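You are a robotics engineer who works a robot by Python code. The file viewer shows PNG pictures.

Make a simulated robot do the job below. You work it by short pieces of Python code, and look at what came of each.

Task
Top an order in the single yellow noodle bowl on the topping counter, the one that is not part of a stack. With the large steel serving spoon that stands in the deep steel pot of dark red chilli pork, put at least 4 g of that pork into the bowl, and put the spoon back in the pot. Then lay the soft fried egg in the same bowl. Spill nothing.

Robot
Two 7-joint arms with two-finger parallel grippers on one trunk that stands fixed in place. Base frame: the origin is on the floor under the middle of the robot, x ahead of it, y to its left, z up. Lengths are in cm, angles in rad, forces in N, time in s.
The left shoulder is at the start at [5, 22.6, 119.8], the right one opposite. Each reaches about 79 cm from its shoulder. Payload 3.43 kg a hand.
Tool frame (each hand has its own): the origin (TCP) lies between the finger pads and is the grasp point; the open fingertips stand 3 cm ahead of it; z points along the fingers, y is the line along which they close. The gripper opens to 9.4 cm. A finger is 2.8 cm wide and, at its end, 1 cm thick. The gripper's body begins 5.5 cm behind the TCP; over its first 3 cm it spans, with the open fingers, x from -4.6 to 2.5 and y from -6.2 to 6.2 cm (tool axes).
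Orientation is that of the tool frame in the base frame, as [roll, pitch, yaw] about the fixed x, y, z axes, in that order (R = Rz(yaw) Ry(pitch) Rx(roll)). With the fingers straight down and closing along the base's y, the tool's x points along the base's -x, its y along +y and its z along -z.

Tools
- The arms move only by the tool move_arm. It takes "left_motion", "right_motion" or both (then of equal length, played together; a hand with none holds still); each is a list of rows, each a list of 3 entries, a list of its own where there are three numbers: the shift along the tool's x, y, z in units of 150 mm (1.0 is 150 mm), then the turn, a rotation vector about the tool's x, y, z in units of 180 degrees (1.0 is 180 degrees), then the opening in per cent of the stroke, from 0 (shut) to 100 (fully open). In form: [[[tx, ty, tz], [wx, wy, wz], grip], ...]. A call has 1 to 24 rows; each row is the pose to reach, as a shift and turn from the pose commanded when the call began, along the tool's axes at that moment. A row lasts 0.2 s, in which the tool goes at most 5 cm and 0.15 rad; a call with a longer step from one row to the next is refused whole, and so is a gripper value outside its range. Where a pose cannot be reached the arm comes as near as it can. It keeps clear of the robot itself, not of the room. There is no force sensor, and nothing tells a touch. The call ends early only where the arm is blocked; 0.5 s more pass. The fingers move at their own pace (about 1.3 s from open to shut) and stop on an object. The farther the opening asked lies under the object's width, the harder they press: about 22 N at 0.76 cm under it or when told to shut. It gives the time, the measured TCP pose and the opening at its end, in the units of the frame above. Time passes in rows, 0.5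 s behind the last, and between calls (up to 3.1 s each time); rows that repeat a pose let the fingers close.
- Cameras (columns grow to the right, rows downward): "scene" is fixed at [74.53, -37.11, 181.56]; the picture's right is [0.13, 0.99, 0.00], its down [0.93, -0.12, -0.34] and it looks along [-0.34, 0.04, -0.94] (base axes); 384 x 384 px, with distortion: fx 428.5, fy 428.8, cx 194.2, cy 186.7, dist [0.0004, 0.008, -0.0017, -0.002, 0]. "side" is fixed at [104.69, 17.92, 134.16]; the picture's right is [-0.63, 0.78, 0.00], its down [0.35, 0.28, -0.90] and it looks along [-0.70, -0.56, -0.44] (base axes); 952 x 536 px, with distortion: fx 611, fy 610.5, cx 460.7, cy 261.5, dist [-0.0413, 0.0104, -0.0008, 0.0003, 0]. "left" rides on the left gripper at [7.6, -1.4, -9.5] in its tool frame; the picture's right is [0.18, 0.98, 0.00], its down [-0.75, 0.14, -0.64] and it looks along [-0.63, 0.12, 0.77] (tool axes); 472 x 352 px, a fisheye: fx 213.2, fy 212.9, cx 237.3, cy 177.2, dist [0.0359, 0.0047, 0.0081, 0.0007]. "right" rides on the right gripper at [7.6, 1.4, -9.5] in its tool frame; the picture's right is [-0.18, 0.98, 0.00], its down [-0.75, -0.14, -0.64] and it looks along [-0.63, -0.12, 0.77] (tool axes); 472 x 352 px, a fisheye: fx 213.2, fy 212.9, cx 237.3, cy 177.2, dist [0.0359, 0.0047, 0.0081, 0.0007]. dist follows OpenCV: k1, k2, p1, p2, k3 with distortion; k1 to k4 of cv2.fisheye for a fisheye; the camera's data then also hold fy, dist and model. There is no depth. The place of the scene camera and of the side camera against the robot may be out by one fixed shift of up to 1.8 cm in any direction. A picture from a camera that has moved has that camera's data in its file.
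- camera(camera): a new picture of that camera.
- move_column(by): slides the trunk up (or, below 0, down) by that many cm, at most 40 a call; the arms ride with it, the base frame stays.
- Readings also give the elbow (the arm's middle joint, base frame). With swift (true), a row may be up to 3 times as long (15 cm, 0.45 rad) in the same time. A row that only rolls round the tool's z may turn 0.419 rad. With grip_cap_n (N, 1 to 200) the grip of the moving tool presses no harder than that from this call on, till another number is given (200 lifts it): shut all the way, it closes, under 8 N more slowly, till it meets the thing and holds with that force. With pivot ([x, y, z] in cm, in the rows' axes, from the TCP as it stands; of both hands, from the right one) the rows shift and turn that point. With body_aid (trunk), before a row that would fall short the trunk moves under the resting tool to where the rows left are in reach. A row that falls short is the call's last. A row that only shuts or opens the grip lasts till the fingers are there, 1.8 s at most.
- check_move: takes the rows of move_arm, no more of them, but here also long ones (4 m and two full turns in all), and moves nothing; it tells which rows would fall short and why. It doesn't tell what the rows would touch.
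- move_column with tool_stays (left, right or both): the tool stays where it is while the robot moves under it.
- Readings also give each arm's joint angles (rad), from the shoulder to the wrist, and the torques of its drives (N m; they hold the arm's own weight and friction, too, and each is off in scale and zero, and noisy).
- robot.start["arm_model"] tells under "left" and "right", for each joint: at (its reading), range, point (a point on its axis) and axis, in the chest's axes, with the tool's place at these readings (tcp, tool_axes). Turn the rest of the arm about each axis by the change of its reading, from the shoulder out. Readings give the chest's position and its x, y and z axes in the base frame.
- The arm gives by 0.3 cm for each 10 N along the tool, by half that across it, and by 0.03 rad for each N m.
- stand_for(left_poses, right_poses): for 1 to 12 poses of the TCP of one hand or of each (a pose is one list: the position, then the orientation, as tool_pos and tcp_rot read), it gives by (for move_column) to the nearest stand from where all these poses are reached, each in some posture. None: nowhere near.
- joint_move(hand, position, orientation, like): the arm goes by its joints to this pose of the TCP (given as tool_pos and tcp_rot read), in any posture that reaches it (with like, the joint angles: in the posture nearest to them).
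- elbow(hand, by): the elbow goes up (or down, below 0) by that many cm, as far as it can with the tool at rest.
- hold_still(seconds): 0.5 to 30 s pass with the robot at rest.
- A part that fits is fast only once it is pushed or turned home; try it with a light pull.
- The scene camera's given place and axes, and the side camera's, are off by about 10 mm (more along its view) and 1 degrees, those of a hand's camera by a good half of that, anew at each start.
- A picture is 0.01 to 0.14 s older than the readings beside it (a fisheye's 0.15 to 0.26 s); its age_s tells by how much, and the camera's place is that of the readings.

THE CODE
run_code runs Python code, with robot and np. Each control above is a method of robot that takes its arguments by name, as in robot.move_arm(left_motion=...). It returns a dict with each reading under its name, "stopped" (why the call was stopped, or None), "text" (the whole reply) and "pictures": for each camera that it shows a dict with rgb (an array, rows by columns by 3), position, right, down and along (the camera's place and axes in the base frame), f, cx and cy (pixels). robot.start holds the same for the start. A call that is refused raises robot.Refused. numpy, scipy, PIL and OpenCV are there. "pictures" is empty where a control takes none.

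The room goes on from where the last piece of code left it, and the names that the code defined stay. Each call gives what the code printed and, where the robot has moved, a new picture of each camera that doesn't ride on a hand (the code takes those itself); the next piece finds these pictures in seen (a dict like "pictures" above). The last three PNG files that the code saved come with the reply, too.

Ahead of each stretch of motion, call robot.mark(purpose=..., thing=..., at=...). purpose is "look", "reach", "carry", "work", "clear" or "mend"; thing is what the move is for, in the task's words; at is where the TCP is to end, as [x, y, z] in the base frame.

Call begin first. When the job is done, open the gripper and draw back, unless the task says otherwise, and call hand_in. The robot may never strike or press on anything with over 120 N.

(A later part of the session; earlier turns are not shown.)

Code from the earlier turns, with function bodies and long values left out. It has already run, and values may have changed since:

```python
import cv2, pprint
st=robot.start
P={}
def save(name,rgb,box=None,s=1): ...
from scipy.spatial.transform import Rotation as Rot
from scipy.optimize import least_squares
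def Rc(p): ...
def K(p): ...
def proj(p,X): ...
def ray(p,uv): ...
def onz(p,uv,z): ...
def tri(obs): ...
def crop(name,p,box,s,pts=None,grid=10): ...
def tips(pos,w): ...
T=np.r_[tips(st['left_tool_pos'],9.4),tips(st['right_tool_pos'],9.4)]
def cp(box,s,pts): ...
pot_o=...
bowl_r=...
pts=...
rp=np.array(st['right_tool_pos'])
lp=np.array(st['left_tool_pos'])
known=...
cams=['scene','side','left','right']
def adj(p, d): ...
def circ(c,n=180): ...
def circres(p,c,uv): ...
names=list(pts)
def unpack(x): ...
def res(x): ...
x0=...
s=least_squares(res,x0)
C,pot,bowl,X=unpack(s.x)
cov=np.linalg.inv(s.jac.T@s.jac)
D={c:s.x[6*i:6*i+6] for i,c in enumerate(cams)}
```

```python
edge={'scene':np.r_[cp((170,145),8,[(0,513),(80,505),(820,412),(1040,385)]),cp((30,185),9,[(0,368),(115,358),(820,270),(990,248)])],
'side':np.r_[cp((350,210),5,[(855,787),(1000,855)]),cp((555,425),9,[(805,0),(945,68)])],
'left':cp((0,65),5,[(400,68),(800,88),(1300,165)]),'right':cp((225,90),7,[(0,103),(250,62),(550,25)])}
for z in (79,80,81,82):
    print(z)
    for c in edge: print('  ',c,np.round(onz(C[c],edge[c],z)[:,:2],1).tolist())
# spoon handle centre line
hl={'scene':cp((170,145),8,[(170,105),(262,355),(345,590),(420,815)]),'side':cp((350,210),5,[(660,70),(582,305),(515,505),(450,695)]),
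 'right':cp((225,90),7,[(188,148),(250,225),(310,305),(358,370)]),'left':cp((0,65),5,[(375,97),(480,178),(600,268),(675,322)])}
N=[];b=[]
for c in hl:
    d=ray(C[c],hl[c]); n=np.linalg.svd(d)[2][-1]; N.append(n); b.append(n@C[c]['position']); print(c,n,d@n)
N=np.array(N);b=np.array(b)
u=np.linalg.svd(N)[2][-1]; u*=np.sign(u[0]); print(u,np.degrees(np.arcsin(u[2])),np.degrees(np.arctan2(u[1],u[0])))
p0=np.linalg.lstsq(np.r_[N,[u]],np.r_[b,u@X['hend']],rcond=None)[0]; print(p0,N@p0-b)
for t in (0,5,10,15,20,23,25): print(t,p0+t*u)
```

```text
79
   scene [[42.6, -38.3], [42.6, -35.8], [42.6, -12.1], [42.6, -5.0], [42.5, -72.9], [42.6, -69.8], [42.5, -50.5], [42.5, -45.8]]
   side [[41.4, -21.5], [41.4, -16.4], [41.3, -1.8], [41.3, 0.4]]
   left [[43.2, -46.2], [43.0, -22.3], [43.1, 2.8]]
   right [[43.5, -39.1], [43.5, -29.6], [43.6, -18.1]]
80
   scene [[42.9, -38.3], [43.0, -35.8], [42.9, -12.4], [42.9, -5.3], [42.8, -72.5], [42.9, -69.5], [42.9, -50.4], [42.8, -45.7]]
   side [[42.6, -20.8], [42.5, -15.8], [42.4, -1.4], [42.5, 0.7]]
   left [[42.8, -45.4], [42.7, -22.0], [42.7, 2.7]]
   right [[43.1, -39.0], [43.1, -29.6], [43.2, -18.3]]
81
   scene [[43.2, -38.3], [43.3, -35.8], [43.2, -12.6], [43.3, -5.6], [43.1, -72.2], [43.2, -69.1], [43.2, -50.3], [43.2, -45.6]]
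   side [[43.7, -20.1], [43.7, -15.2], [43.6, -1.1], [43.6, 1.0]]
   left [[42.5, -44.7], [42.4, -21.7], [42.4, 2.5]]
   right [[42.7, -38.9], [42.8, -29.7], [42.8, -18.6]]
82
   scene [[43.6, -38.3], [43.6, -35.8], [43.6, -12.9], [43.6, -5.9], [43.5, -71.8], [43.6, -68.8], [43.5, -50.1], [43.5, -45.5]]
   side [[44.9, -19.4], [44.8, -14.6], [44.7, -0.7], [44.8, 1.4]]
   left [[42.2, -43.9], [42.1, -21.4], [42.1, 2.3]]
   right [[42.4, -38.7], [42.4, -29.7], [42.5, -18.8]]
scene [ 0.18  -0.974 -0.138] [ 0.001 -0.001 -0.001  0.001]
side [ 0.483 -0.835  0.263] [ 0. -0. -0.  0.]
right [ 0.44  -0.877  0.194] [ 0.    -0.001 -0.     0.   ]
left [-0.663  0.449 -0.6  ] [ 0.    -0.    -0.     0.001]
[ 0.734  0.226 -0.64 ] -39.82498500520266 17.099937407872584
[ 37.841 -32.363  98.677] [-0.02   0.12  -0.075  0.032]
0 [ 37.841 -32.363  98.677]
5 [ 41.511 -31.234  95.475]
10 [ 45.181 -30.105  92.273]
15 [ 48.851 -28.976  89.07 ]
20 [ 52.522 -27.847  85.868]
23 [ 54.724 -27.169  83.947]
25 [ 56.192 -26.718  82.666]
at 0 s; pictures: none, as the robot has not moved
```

```python
print('orange chunk',tri([(C['scene'],cp((170,145),8,(520,680))[0]),(C['right'],cp((225,90),7,(443,303))[0])]))
print('orange chunk2',tri([(C['scene'],cp((170,145),8,(428,540))[0]),(C['side'],cp((350,210),5,(650,662))[0])]))
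print('chunk3',tri([(C['scene'],cp((170,145),8,(228,768))[0]),(C['right'],cp((225,90),7,(213,330))[0])]))
print('chunk4',tri([(C['scene'],cp((170,145),8,(365,990))[0]),(C['right'],cp((225,90),7,(313,460))[0])]))
# pork outline
po={'scene':cp((170,145),8,[(165,720),(190,620),(280,530),(400,468),(530,468),(650,560),(740,680),(745,800),(700,900),(200,900),(280,965)]),
    'side':cp((350,210),5,[(310,660),(400,650),(520,625),(600,620),(695,655)]),
    'right':cp((225,90),7,[(180,340),(210,410),(290,468),(510,440),(580,370)]),
    'left':cp((0,65),5,[(590,180),(562,240),(575,310),(620,368)])}
for z in (82,83,84,85,86):
    print(z,{c:np.round(np.linalg.norm(onz(C[c],po[c],z)[:,:2]-pot[:2],axis=1),1).tolist() for c in po})
prof=[(92.6,11.34),(92,10.1),(88,9.5),(84,8.9),(82,8.2),(80.3,6.8)]
Q=np.concatenate([circ([pot[0],pot[1],z,r],60) for z,r in prof])
crop('a.png',C['side'],(350,210,550,430),5,proj(C['side'],Q))
crop('b.png',C['right'],(245,125,305,170),20)
crop('c.png',C['scene'],(205,235,255,285),20)
```

```text
orange chunk (array([ 51.571, -23.918,  85.154]), [array([-0.3,  0.1]), array([ 0.3, -0. ])])
orange chunk2 (array([ 46.662, -25.64 ,  84.37 ]), [array([ 0.4, -0.6]), array([-1.1,  0.4])])
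chunk3 (array([ 52.543, -32.521,  83.041]), [array([-0.2,  0. ]), array([ 0.1, -0. ])])
chunk4 (array([ 59.446, -29.385,  82.787]), [array([ 0.2, -0. ]), array([-0.2,  0. ])])
82 {'scene': [8.7, 8.9, 8.6, 9.0, 9.2, 8.5, 8.8, 8.6, 8.3, 8.8, 8.2], 'side': [10.1, 9.3, 10.1, 10.8, 10.2], 'right': [8.3, 8.6, 8.9, 9.1, 9.1], 'left': [8.6, 9.2, 9.3, 9.0]}
83 {'scene': [8.7, 8.7, 8.4, 8.7, 8.9, 8.2, 8.6, 8.5, 8.3, 8.9, 8.4], 'side': [8.9, 7.9, 8.6, 9.3, 9.0], 'right': [8.2, 8.3, 8.3, 8.3, 8.5], 'left': [8.4, 8.7, 8.6, 8.2]}
84 {'scene': [8.6, 8.6, 8.1, 8.3, 8.5, 7.8, 8.4, 8.4, 8.3, 9.0, 8.6], 'side': [7.8, 6.6, 7.1, 7.9, 7.8], 'right': [8.2, 8.0, 7.7, 7.6, 8.0], 'left': [8.3, 8.3, 7.9, 7.3]}
85 {'scene': [8.6, 8.5, 7.9, 8.0, 8.2, 7.5, 8.2, 8.3, 8.3, 9.1, 8.7], 'side': [6.8, 5.3, 5.6, 6.5, 6.7], 'right': [8.2, 7.8, 7.2, 6.9, 7.5], 'left': [8.2, 7.9, 7.2, 6.5]}
86 {'scene': [8.6, 8.4, 7.7, 7.7, 7.8, 7.2, 8.0, 8.2, 8.3, 9.3, 8.9], 'side': [6.0, 4.2, 4.1, 5.1, 5.8], 'right': [8.2, 7.6, 6.7, 6.2, 7.0], 'left': [8.2, 7.5, 6.5, 5.7]}
at 0 s; pictures: a.png, b.png, c.png
```

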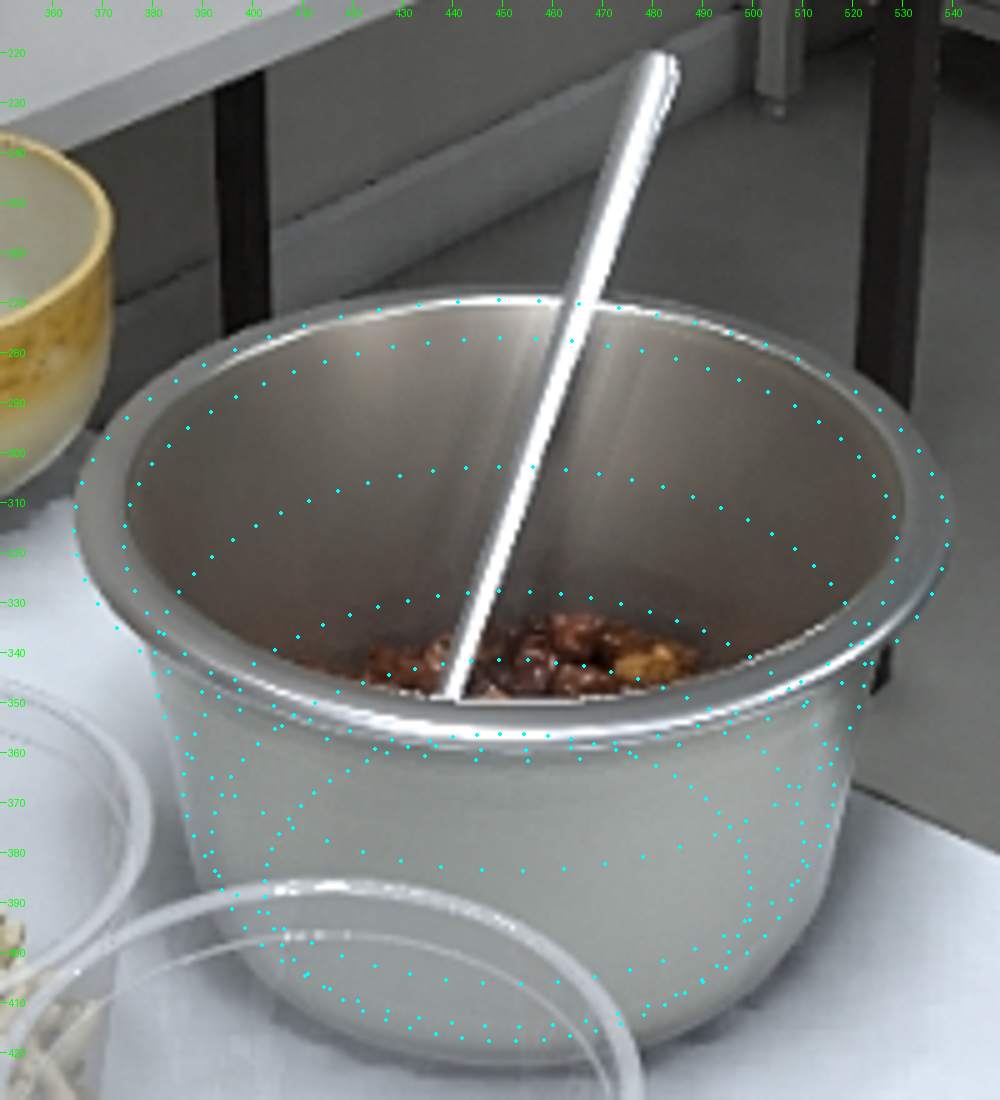

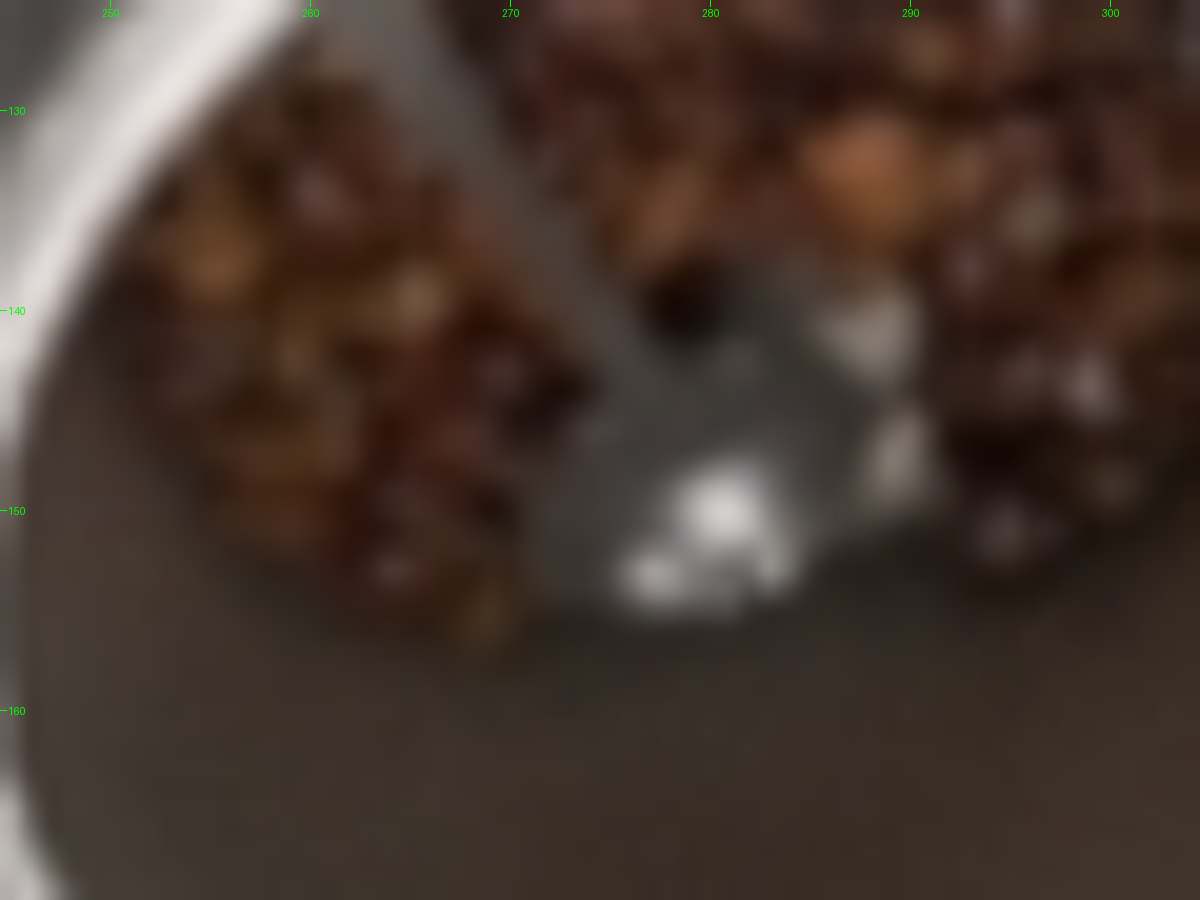

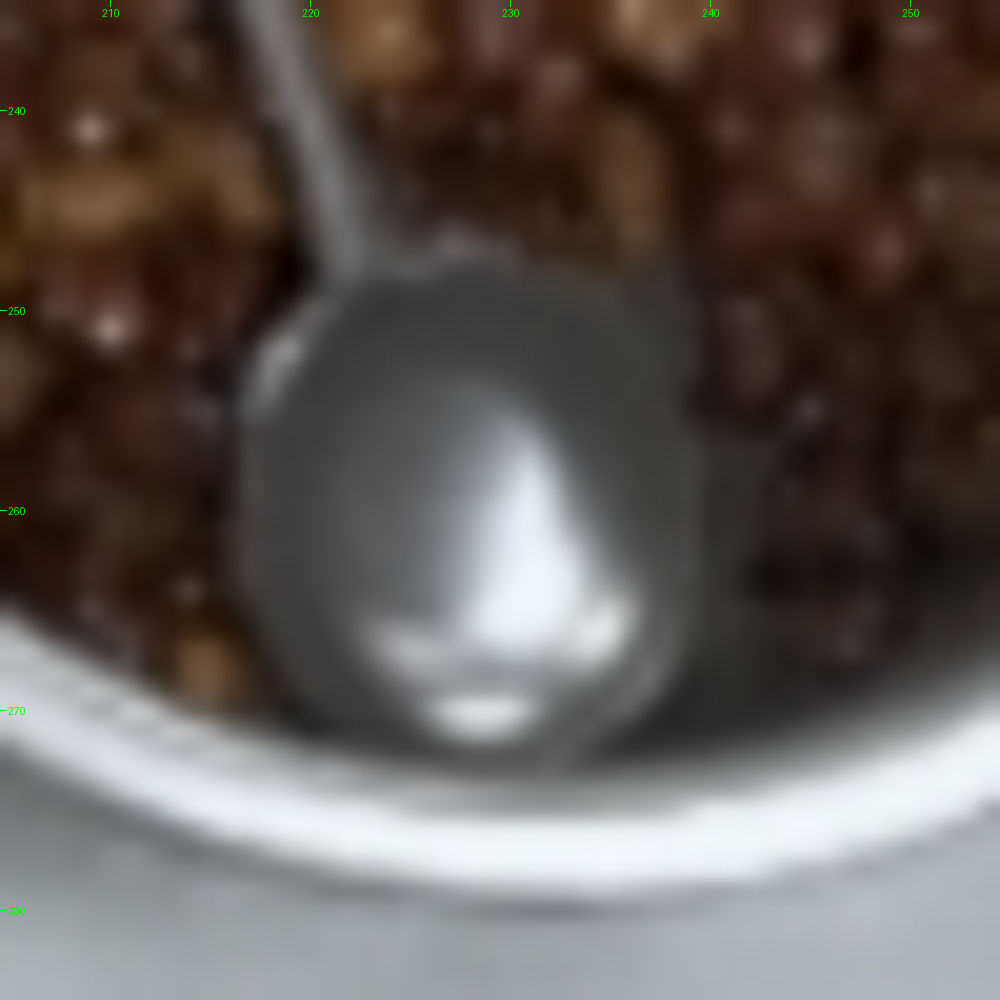

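```python
def RR(rot): return Rot.from_euler('xyz',rot).as_matrix()
cmd={'right':(np.array([31.2,-33.13,123.33]),np.diag([-1.,1,-1])),'left':(np.array([34.28,-5.03,121.32]),np.diag([-1.,1,-1]))}
def rows_of(poses,hand='right'):
    p0,R0=cmd[hand]
    return [[list(map(float,R0.T@(p-p0)/15)),list(map(float,Rot.from_matrix(R0.T@R).as_rotvec()/np.pi)),float(g)] for p,R,g in poses]
def Rs(head,pitch,roll=0,side=1):
    # tool z along the handle; side=1: tool y is the spoon's up (hand camera on the left)
    h,q=np.radians(head),np.radians(pitch)
    z=np.array([np.cos(h)*np.cos(q),np.sin(h)*np.cos(q),-np.sin(q)]); n=np.array([np.cos(h)*np.sin(q),np.sin(h)*np.sin(q),np.cos(q)])
    y=side*n; x=np.cross(y,z)
    return np.c_[x,y,z]@Rot.from_rotvec([0,0,np.radians(roll)]).as_matrix()
hend=p0.copy(); hu=u.copy()
def sp(tip,head,pitch,roll=0,side=1,g=0,off=(2.35,26.1)):
    R=Rs(head,pitch,roll,side); return (np.array(tip,float)-R@np.array([0,side*off[0],off[1]]),R,g)
def pp(s,z,head): h=np.radians(head); return np.array([pot[0]+s*np.cos(h),pot[1]+s*np.sin(h),z])
for side in (1,-1):
  for H in (17,40):
    Rg=Rs(17.1,39.8,0,side)
    seq=[(hend-6*hu,Rg,45),(hend+3*hu,Rg,0),sp(pp(5,88,H),H,50,0,side),sp(pp(-4,86,H),H,72,0,side),sp(pp(-2,81.5,H),H,68,0,side),sp(pp(6,81.5,H),H,45,0,side),
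      sp(pp(7.5,90,H),H,24,0,side),sp(pp(5,97,H),H,23,0,side),sp([53,-58,97],0,23,0,side),sp([53,-58,88],0,25,0,side),sp([53,-58,88],0,25,100*side,side)]
    r=robot.check_move(right_motion=rows_of(seq)); print(side,H,r['text'])
```

```text
1 17 right hand would fall short: row 1, 8, 9, 11 (row 1: joint 4 at its end (1 is at the shoulder); short by 1.8 cm and 0.122 rad; another posture of the arm reaches the last pose; with body_aid the robot looks for a place from which the rows are in reach)
1 40 right hand would fall short: row 1, 11 (row 1: joint 4 at its end (1 is at the shoulder); short by 1.8 cm and 0.122 rad; another posture of the arm reaches the last pose; with body_aid the robot looks for a place from which the rows are in reach)
-1 17 right hand would fall short: row 1, 2, 3, 4, 5, 6, 7, 8, 9, 10, 11 (row 1: joint 7 at its end (1 is at the shoulder); short by 12.2 cm and 1.169 rad; another posture of the arm reaches the last pose; with body_aid the robot looks for a place from which the rows are in reach)
-1 40 right hand would fall short: row 1, 2, 3, 4, 5, 6, 7, 8, 9, 10, 11 (row 1: joint 7 at its end (1 is at the shoulder); short by 12.2 cm and 1.169 rad; another posture of the arm reaches the last pose; with body_aid the robot looks for a place from which the rows are in reach)
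at 0 s; pictures: scene, side
```

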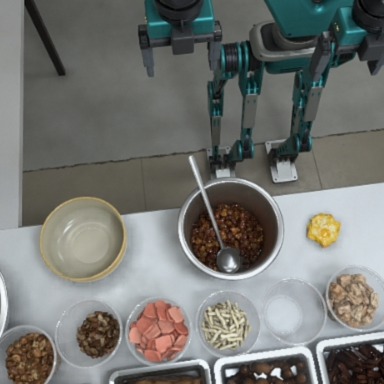

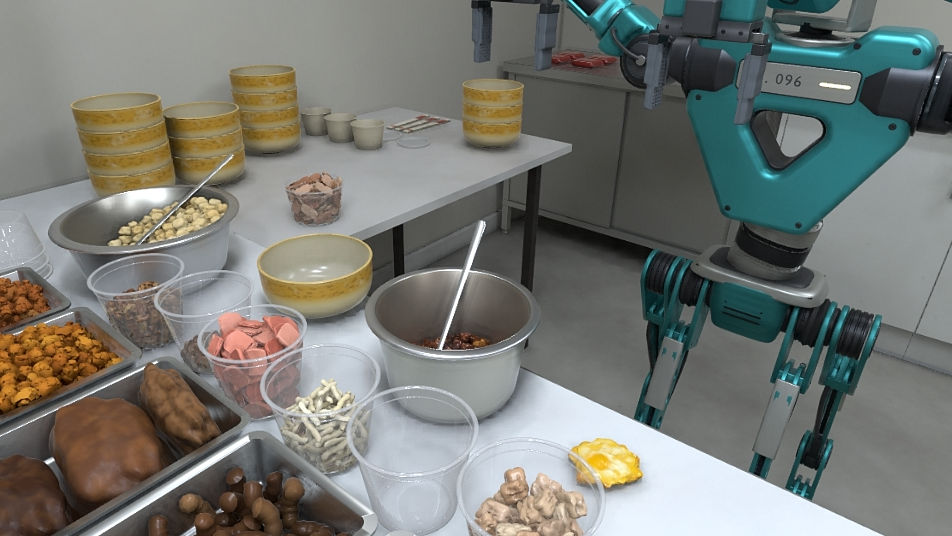

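```python
AM=st['arm_model']['right']; chest=np.array(st['chest position'])
def fk(q,chest=chest,AM=AM):
    R=np.eye(3);t=np.zeros(3);J=[]
    for i in range(7):
        a=np.array(AM['axis'][i]);a/=np.linalg.norm(a);p=np.array(AM['point'][i])
        J.append(R@p+t+chest)
        Ri=Rot.from_rotvec(a*(q[i]-AM['at'][i])).as_matrix()
        t=R@(p-Ri@p)+t;R=R@Ri
    return R@np.array(AM['tcp'])+t+chest,R@np.array(AM['tool_axes']).T,np.array(J)
lo,hi=np.array(AM['range']).T
def ik(p,R,q0,chest=chest):
    def f(q):
        a,B,_=fk(q,chest); return np.r_[(a-p),30*Rot.from_matrix(R.T@B).as_rotvec(),0.05*(q-q0)]
    s=least_squares(f,np.clip(q0,lo+1e-3,hi-1e-3),bounds=(lo,hi)); return s.x,np.linalg.norm(s.fun[:6])
def interp(a,b,n):
    (p0,R0,g0),(p1,R1,g1)=a,b; w=Rot.from_matrix(R0.T@R1).as_rotvec()
    return [(p0+(p1-p0)*k/n,R0@Rot.from_rotvec(w*k/n).as_matrix(),g0+(g1-g0)*k/n) for k in range(1,n+1)]
def trace(seq,q,start):
    a=start
    for b in seq:
        for p,R,g in interp(a,b,6): q,e=ik(p,R,q)
        J=fk(q)[2]; print(np.round(b[0],1),np.round(q,2),round(e,2),'elbow',np.round(J[3],0),'wrist',np.round(J[5],0)); a=b
    return q
H=40;Rg=Rs(17.1,39.8)
seq=[(hend-4*hu,Rg,45),(hend+3*hu,Rg,0),sp(pp(5,88,H),H,50),sp(pp(-4,86,H),H,72),sp(pp(-2,81.5,H),H,68),sp(pp(6,81.5,H),H,45),
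      sp(pp(7.5,90,H),H,24),sp(pp(5,97,H),H,23),sp([53,-58,97],5,23),sp([53,-58,88],5,25),sp([53,-58,88],5,25,-100)]
trace(seq,np.array(st['right_joint angles']),cmd['right']+(100,))
print(robot.check_move(right_motion=rows_of(seq))['text'])
```

```text
[ 34.9 -33.3 101.2] [ 1.03  1.93 -1.43  2.49 -2.4   0.42 -0.78] 0.0 elbow [ -2. -52. 124.] wrist [ 21. -38. 113.]
[ 40.  -31.7  96.8] [ 1.06  1.65 -1.53  2.33 -2.63  0.5  -0.59] 0.0 elbow [  5. -53. 120.] wrist [ 26. -36. 109.]
[ 42.3 -34.4 106.5] [ 1.24  1.62 -1.2   2.06 -1.33  0.92 -1.89] 0.0 elbow [  5. -53. 120.] wrist [ 33. -42. 121.]
[ 41.7 -34.9 110.1] [ 1.41  1.38 -1.11  1.94 -1.45  1.56 -1.7 ] 0.0 elbow [ 12. -52. 119.] wrist [ 37. -39. 128.]
[ 42.  -34.6 104.8] [ 1.29  1.45 -1.18  1.99 -1.49  1.31 -1.73] 0.0 elbow [ 10. -52. 119.] wrist [ 37. -39. 122.]
[ 41.9 -34.7  98.3] [ 1.09  1.64 -1.39  2.04 -1.3   0.56 -2.1 ] 0.0 elbow [  5. -53. 120.] wrist [ 32. -43. 112.]
[ 39.4 -36.8  98.5] [ 1.94  1.86 -2.33  2.   -0.59  0.46 -3.  ] 0.0 elbow [ -1. -52. 116.] wrist [ 26. -48. 106.]
[ 37.4 -38.5 105. ] [ 1.83  1.99 -1.99  2.07 -0.71  0.63 -2.76] 0.0 elbow [ -5. -51. 116.] wrist [ 24. -50. 112.]
[ 28.2 -60.2 105. ] [ 1.77  2.33 -1.84  1.8  -0.72  0.65 -2.73] 0.0 elbow [-14. -46. 115.] wrist [ 11. -62. 112.]
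[ 28.4 -60.1  96.9] [ 1.93  2.31 -2.11  1.71 -0.73  0.6  -2.89] 0.0 elbow [-13. -46. 112.] wrist [ 11. -62. 105.]
[ 29.8 -62.4  99.4] [ 0.86  2.04 -1.71  1.64 -2.45 -0.63 -2.47] 0.0 elbow [ -4. -50. 127.] wrist [ 13. -64. 107.]
right hand would fall short: row 11 (row 11: joint 2, 7 at its end (1 is at the shoulder); short by 2.6 cm and 1.274 rad; another posture of the arm reaches the last pose; with body_aid the robot looks for a place from which the rows are in reach)
at 0 s; pictures: scene, side
```

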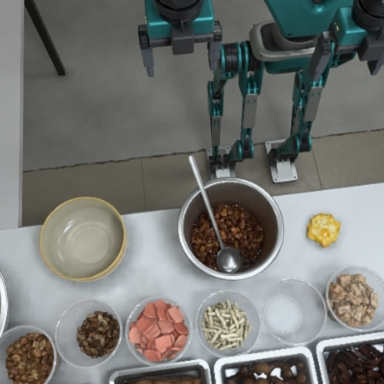

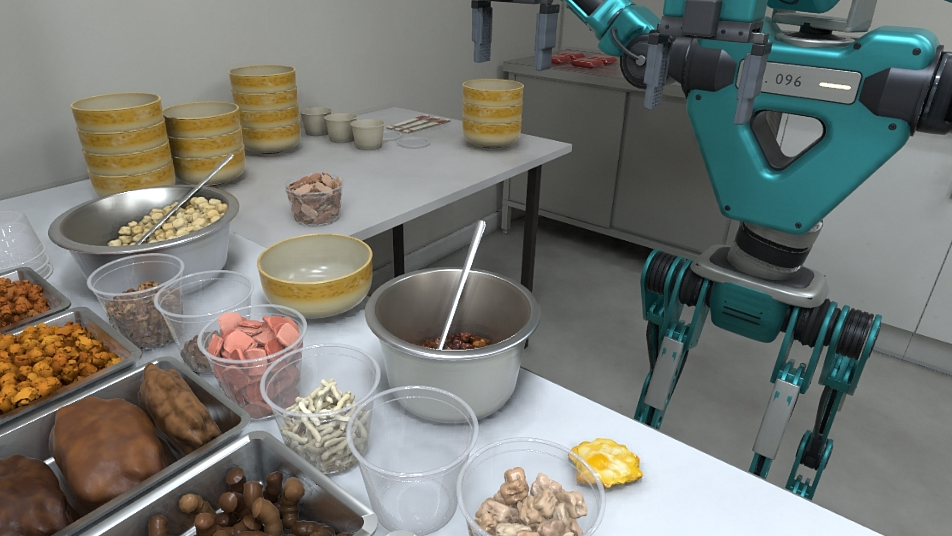

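```python
base=seq[:8]
for hd in (-15,0,15,30):
  for pitch,roll in ((25,100),(40,100),(40,-100),(75,0)):
    s2=base+[sp([52,-58,97],hd,23),sp([52,-58,88],hd,25),sp([52,-58,87],hd,(25+pitch)/2,roll/2),sp([52,-58,86],hd,pitch,roll)]
    print(hd,pitch,roll,robot.check_move(right_motion=rows_of(s2))['text'][:150])
```

```text
-15 25 100 right hand would fall short: row 12 (row 12: joint 5, 7 at its end (1 is at the shoulder); short by 0.2 cm and 1.274 rad; another posture of the arm r
-15 40 100 right hand would fall short: row 12 (row 12: joint 7 at its end (1 is at the shoulder); short by 2.3 cm and 2.81 rad; another posture of the arm reach
-15 40 -100 every row is in reach
-15 75 0 every row is in reach
0 25 100 right hand would fall short: row 12 (row 12: joint 7 at its end (1 is at the shoulder); short by 0.7 cm and 3.508 rad; another posture of the arm reac
0 40 100 right hand would fall short: row 12 (row 12: joint 7 at its end (1 is at the shoulder); short by 2.9 cm and 3.438 rad; another posture of the arm reac
0 40 -100 right hand would fall short: row 11, 12 (row 11: joint 7 at its end (1 is at the shoulder); short by 0.6 cm and 0.122 rad; another posture of the arm 
0 75 0 every row is in reach
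15 25 100 every row is in reach
15 40 100 every row is in reach
15 40 -100 right hand would fall short: row 11, 12 (row 11: joint 7 at its end (1 is at the shoulder); short by 2.6 cm and 0.628 rad; another posture of the arm 
15 75 0 every row is in reach
30 25 100 right hand would fall short: row 9, 10, 11 (row 9: joint 1, 7 at its end (1 is at the shoulder); short by 1.3 cm and 0.0 rad; another posture of the a
30 40 100 right hand would fall short: row 9, 10, 11 (row 9: joint 1, 7 at its end (1 is at the shoulder); short by 1.3 cm and 0.0 rad; another posture of the a
30 40 -100 right hand would fall short: row 9, 10, 11, 12 (row 9: joint 1, 7 at its end (1 is at the shoulder); short by 1.3 cm and 0.0 rad; another posture of t
30 75 0 right hand would fall short: row 9, 10, 11 (row 9: joint 1, 7 at its end (1 is at the shoulder); short by 1.3 cm and 0.0 rad; another posture of the a
at 0 s; pictures: scene, side
```

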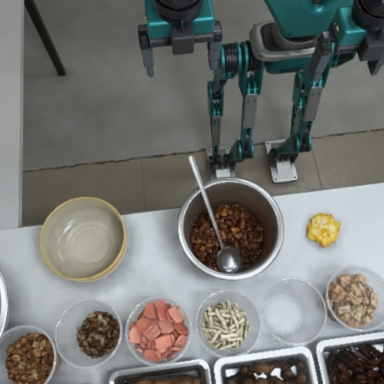

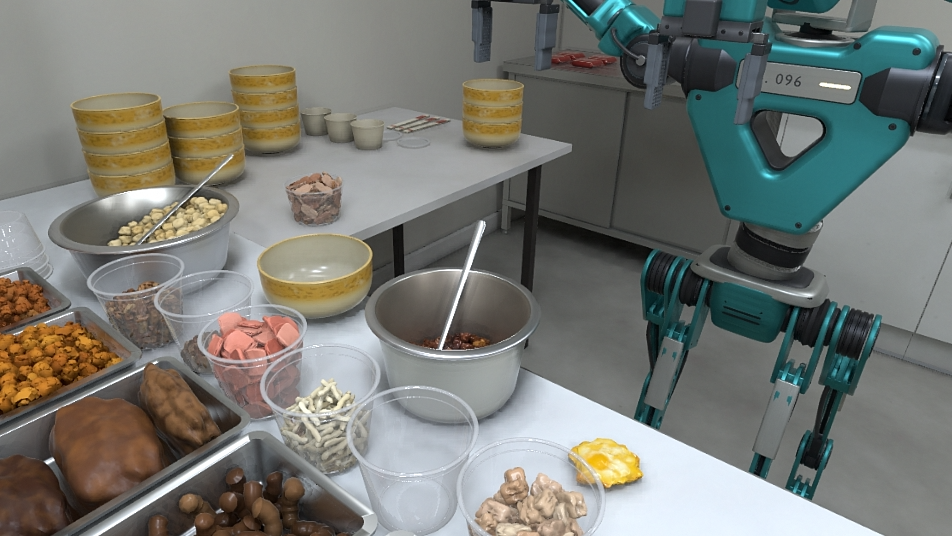

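```python
def ease(n,a=0.25):
    t=(np.arange(n*20)+.5)/(n*20); v=np.minimum(1,np.minimum(t,1-t)/a+0.12); s=np.cumsum(v); return s[19::20]/s[-1]
def line(a,b,n):
    (p0,R0,g0),(p1,R1,g1)=a,b; w=Rot.from_matrix(R0.T@R1).as_rotvec()
    return [(p0+(p1-p0)*k,R0@Rot.from_rotvec(w*k).as_matrix(),g0+(g1-g0)*k) for k in ease(n)]
def steps(poses,hand='right'):
    a=cmd[hand];m=[0,0]
    for b in poses:
        m=[max(m[0],np.linalg.norm(b[0]-a[0])),max(m[1],Rot.from_matrix(a[1].T@b[1]).magnitude())];a=b
    return np.round(m,3)
def chk(poses,hand='right'):
    t=robot.check_move(**{hand+'_motion':rows_of(poses,hand)})['text']; print(len(poses),steps(poses,hand),t); return 'every row is in reach' in t
last={}
def go(poses,hand='right',**kw):
    global last
    r=robot.move_arm(**{hand+'_motion':rows_of(poses,hand)},**kw); last=r
    pm=np.array(r[hand+'_tool_pos']);Rm=RR(r[hand+'_tcp_rot'])
    e=poses[-1][1].T@(pm-poses[-1][0]); er=Rot.from_matrix(poses[-1][1].T@Rm).as_rotvec()
    print('t',r['t'],'stopped',r['stopped'],'pos',pm,'err(tool)',e,er,'w',r[hand+'_width'],'\n q',r[hand+'_joint angles'],'tau',r[hand+'_joint torques'],'chest',r['chest position'])
    if r['stopped']: print(r['text']); cmd[hand]=(pm,Rm)
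    else: cmd[hand]=(poses[-1][0].copy(),poses[-1][1].copy())
    return r
def pic(c):
    p=robot.camera(camera=c)['pictures'][c]; return adj(p,D[c])
Rg=Rs(17.1,39.8)
path=line(cmd['right']+(100,),(hend-4*hu,Rg,42),18)
if chk(path):
    robot.mark(purpose='reach',thing='large steel serving spoon',at=list(map(float,hend+3*hu)))
    go(path)
    R1=pic('right'); S1=pic('side'); T1=pic('scene')
    L=np.array([hend+t*hu for t in (0,3,6,9,15,23.7)])
    crop('a.png',R1,(0,0,472,352),3,proj(R1,L),grid=20)
    crop('b.png',S1,(400,130,600,330),5,proj(S1,L))
    crop('c.png',T1,(130,90,290,290),5,proj(T1,L))
```

```text
18 [1.543 0.104] every row is in reach
t 4.5 stopped None pos [ 34.72 -33.23 101.22] err(tool) [ 0.089 -0.12  -0.115] [0.002 0.002 0.001] w 3.9 
 q [0.97, 1.932, -1.405, 2.494, -2.442, 0.4, -0.731] tau [3.57, 6.75, 4.8, 0.78, -0.29, -0.47, 0.0] chest [-0.07, 0.0, 120.0]
at 5 s; pictures: scene, side, a.png, b.png, c.png
```

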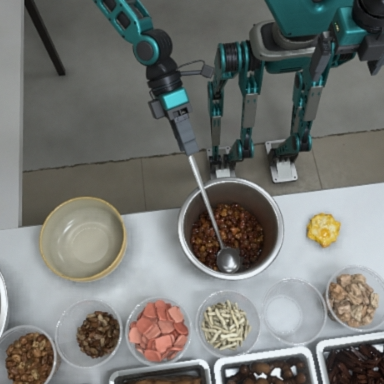

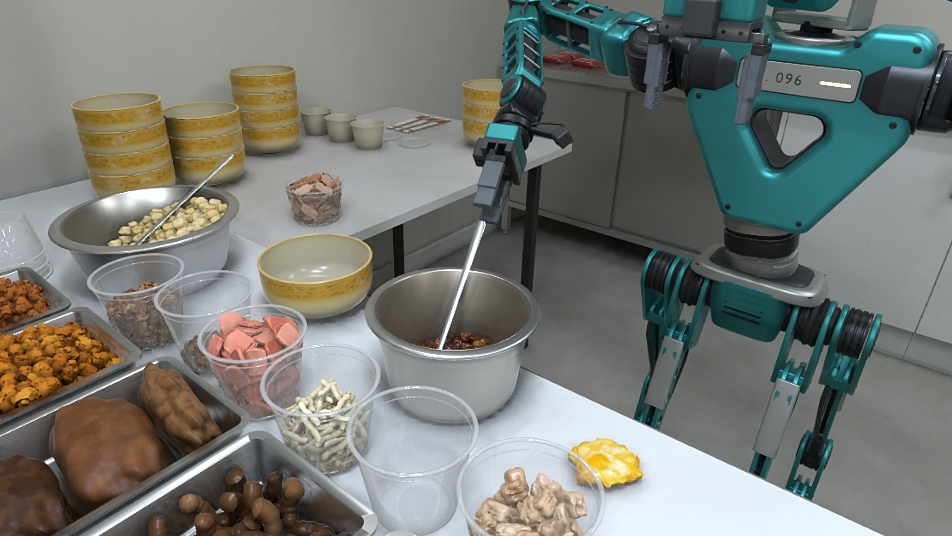

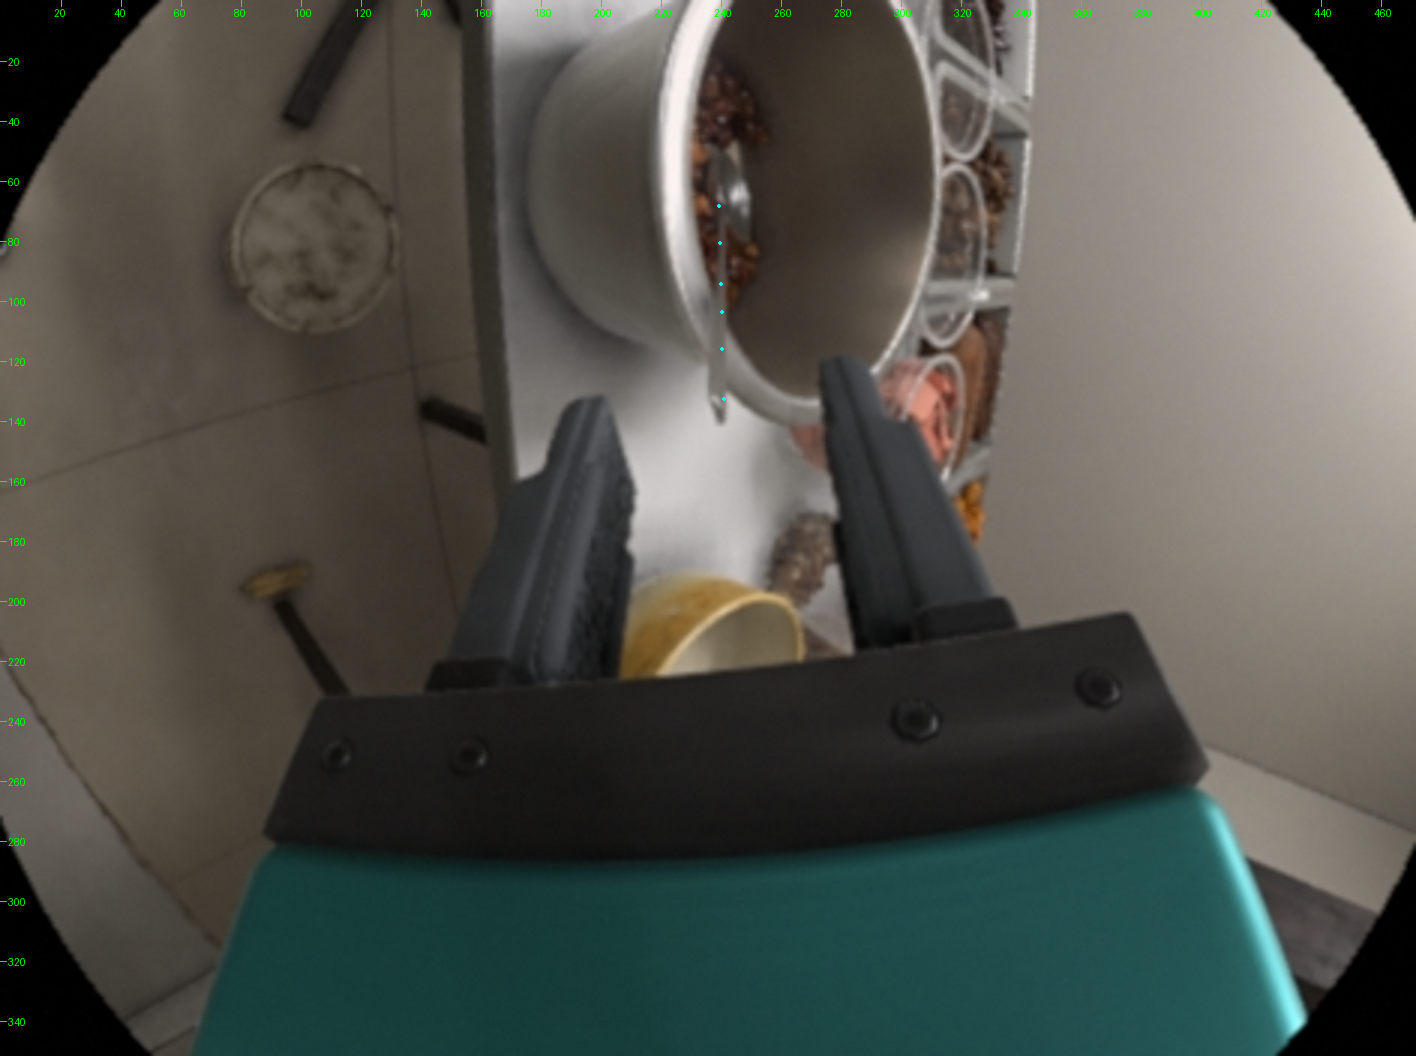

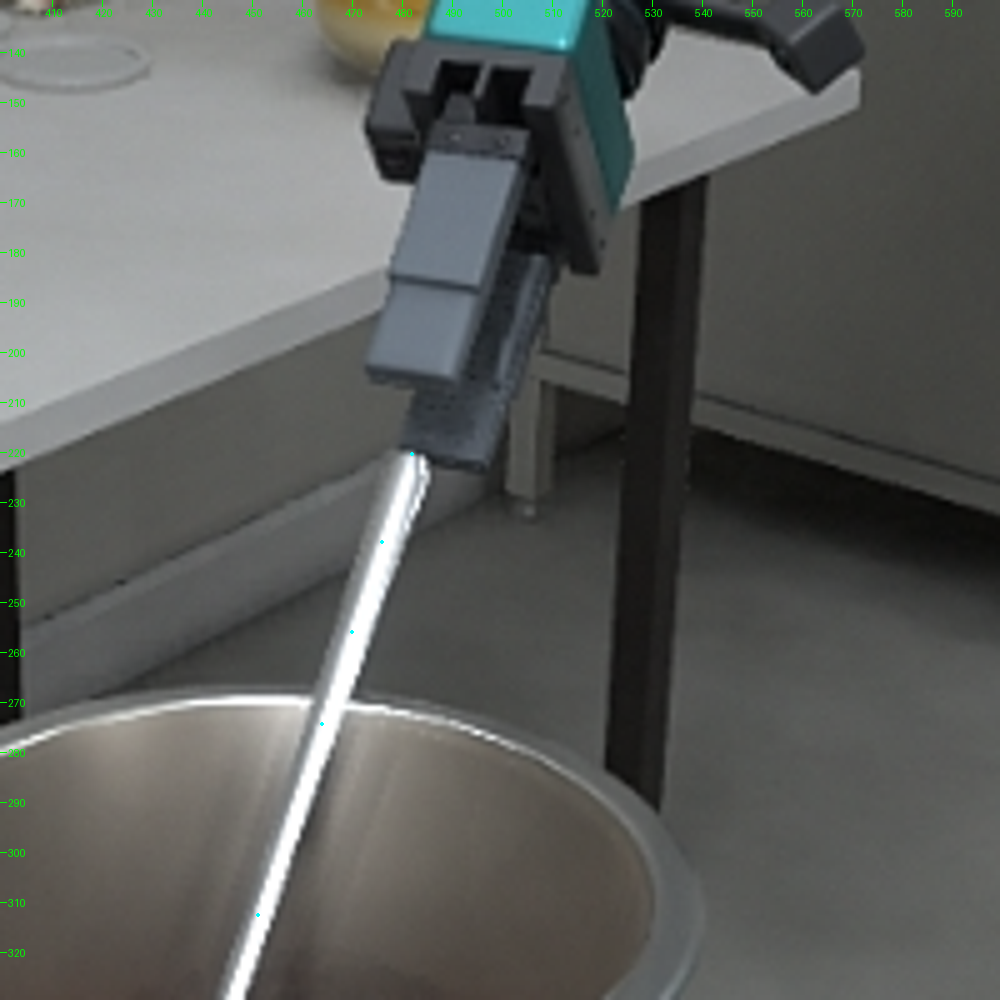

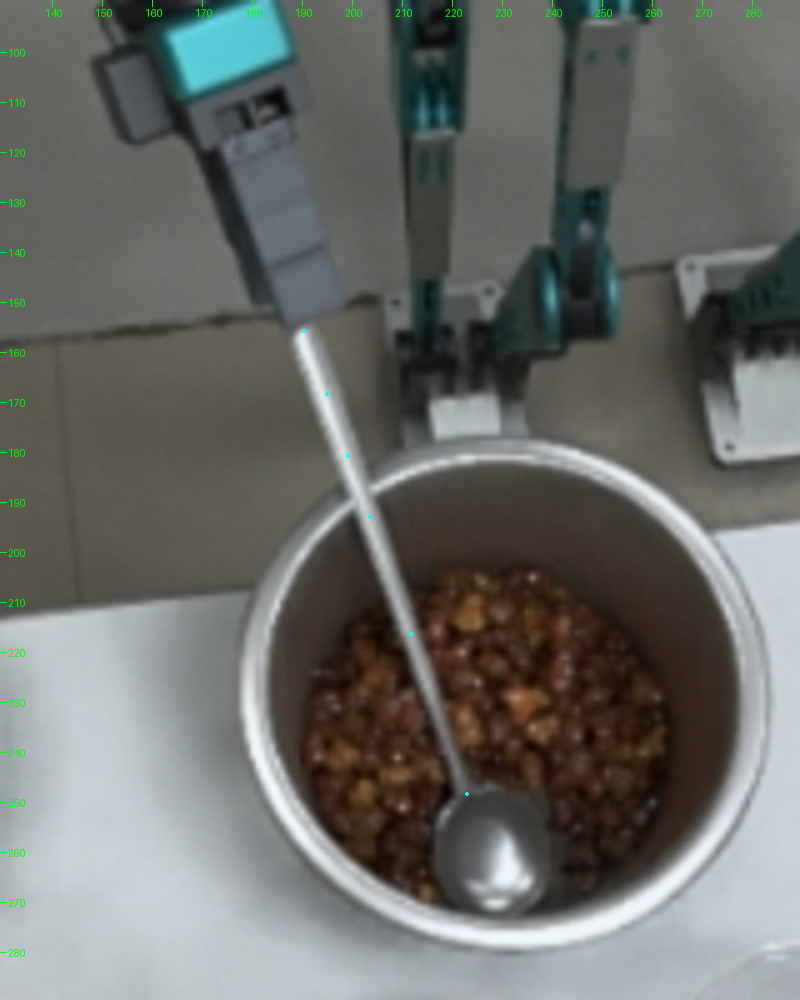

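```python
G=(hend+3*hu-0.05*Rg[:,1],Rg)
path=line(cmd['right']+(42,),G+(28,),6)+[G+(0,)]
if chk(path):
    go(path)
    R2=pic('right'); S2=pic('side'); T2=pic('scene')
    crop('a.png',R2,(160,20,320,230),5,proj(R2,L),grid=20)
    crop('b.png',S2,(400,150,600,350),5,proj(S2,L))
    crop('c.png',T2,(150,110,290,290),6,proj(T2,L))
```

```text
7 [1.447 0.   ] every row is in reach
t 6.5 stopped None pos [ 40.12 -31.76  96.75] err(tool) [-0.093  0.079  0.044] [-0.002  0.005  0.002] w 0.27 
 q [1.002, 1.646, -1.487, 2.325, -2.653, 0.489, -0.571] tau [6.44, 7.5, 5.01, 1.69, -0.25, -0.35, 0.08] chest [-0.08, 0.01, 120.0]
at 8 s; pictures: scene, side, a.png, b.png, c.png
```

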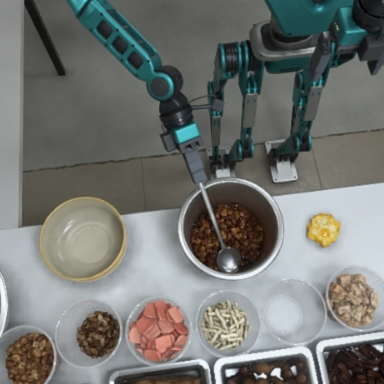

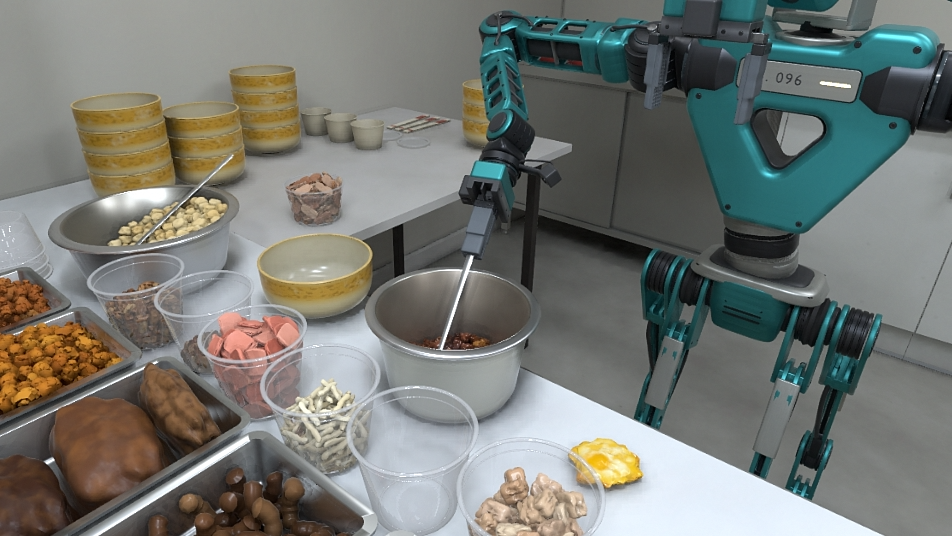

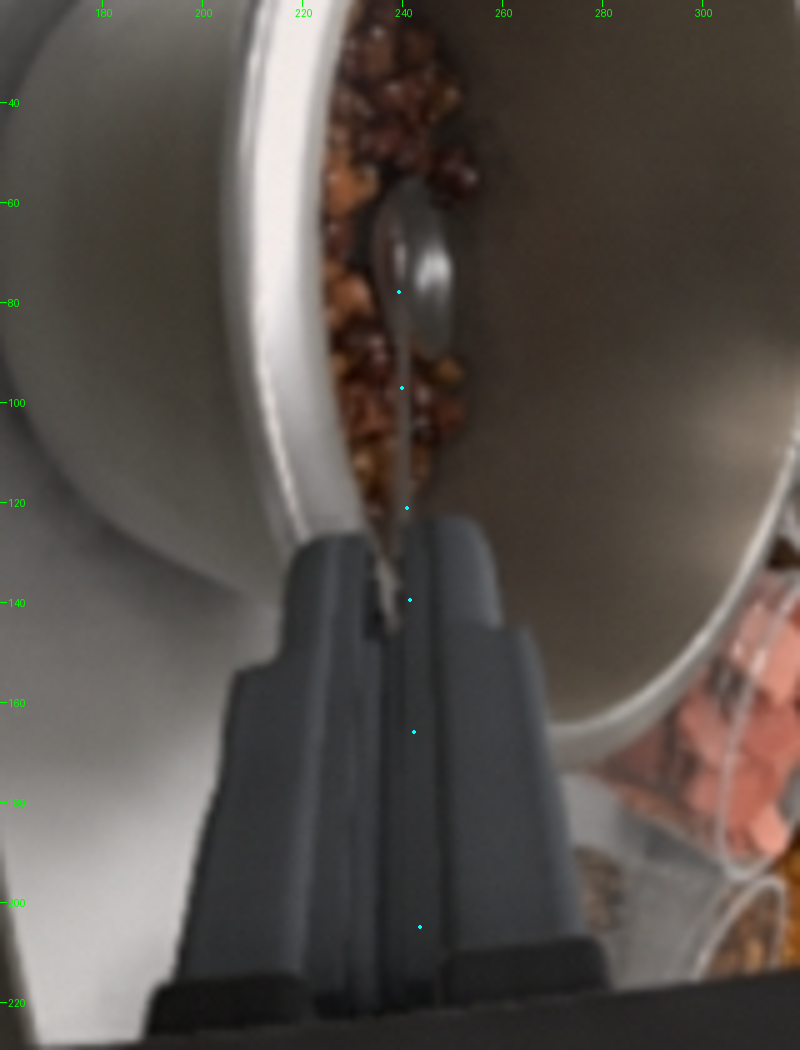

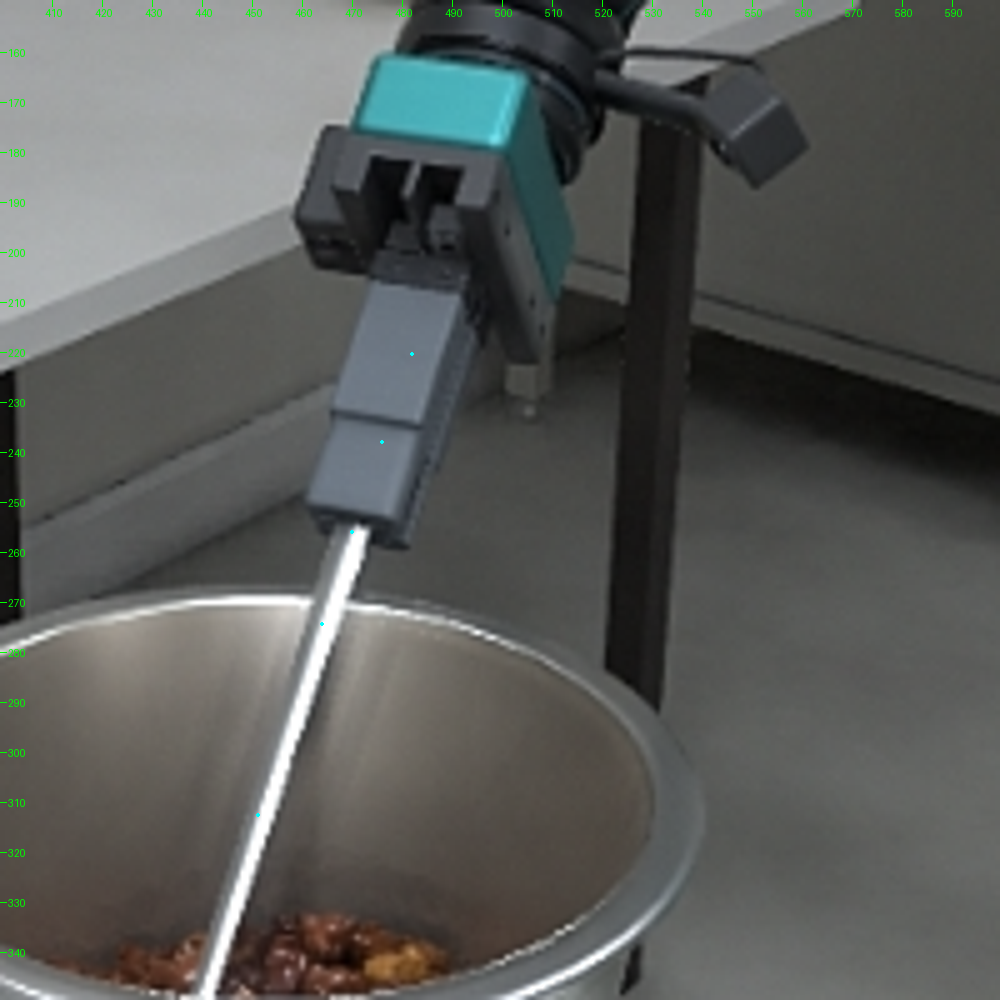

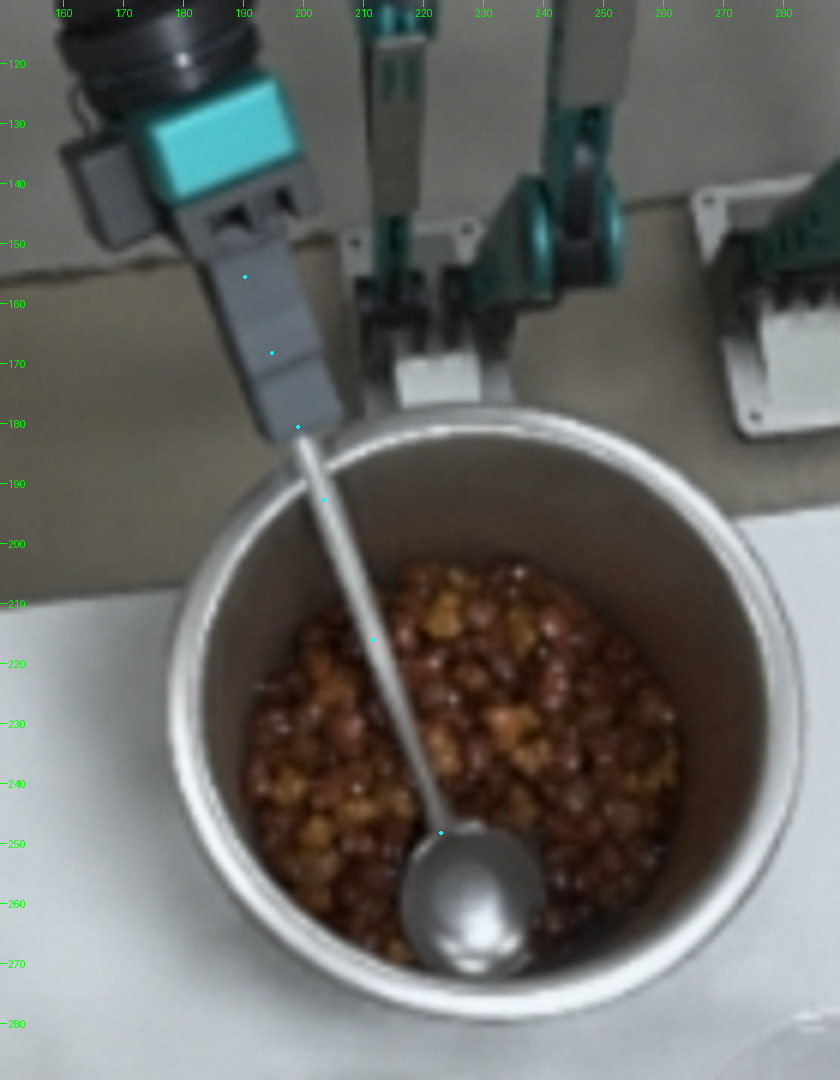

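```python
def enh(p,g=0.6):
    q=dict(p); q['rgb']=(255*(p['rgb']/255.)**g).astype(np.uint8); return q
crop('a.png',enh(R2),(220,45,270,100),18,grid=5)
crop('b.png',enh(T2),(205,235,255,285),18,grid=5)
```

```text
at 8 s; pictures: a.png, b.png
```

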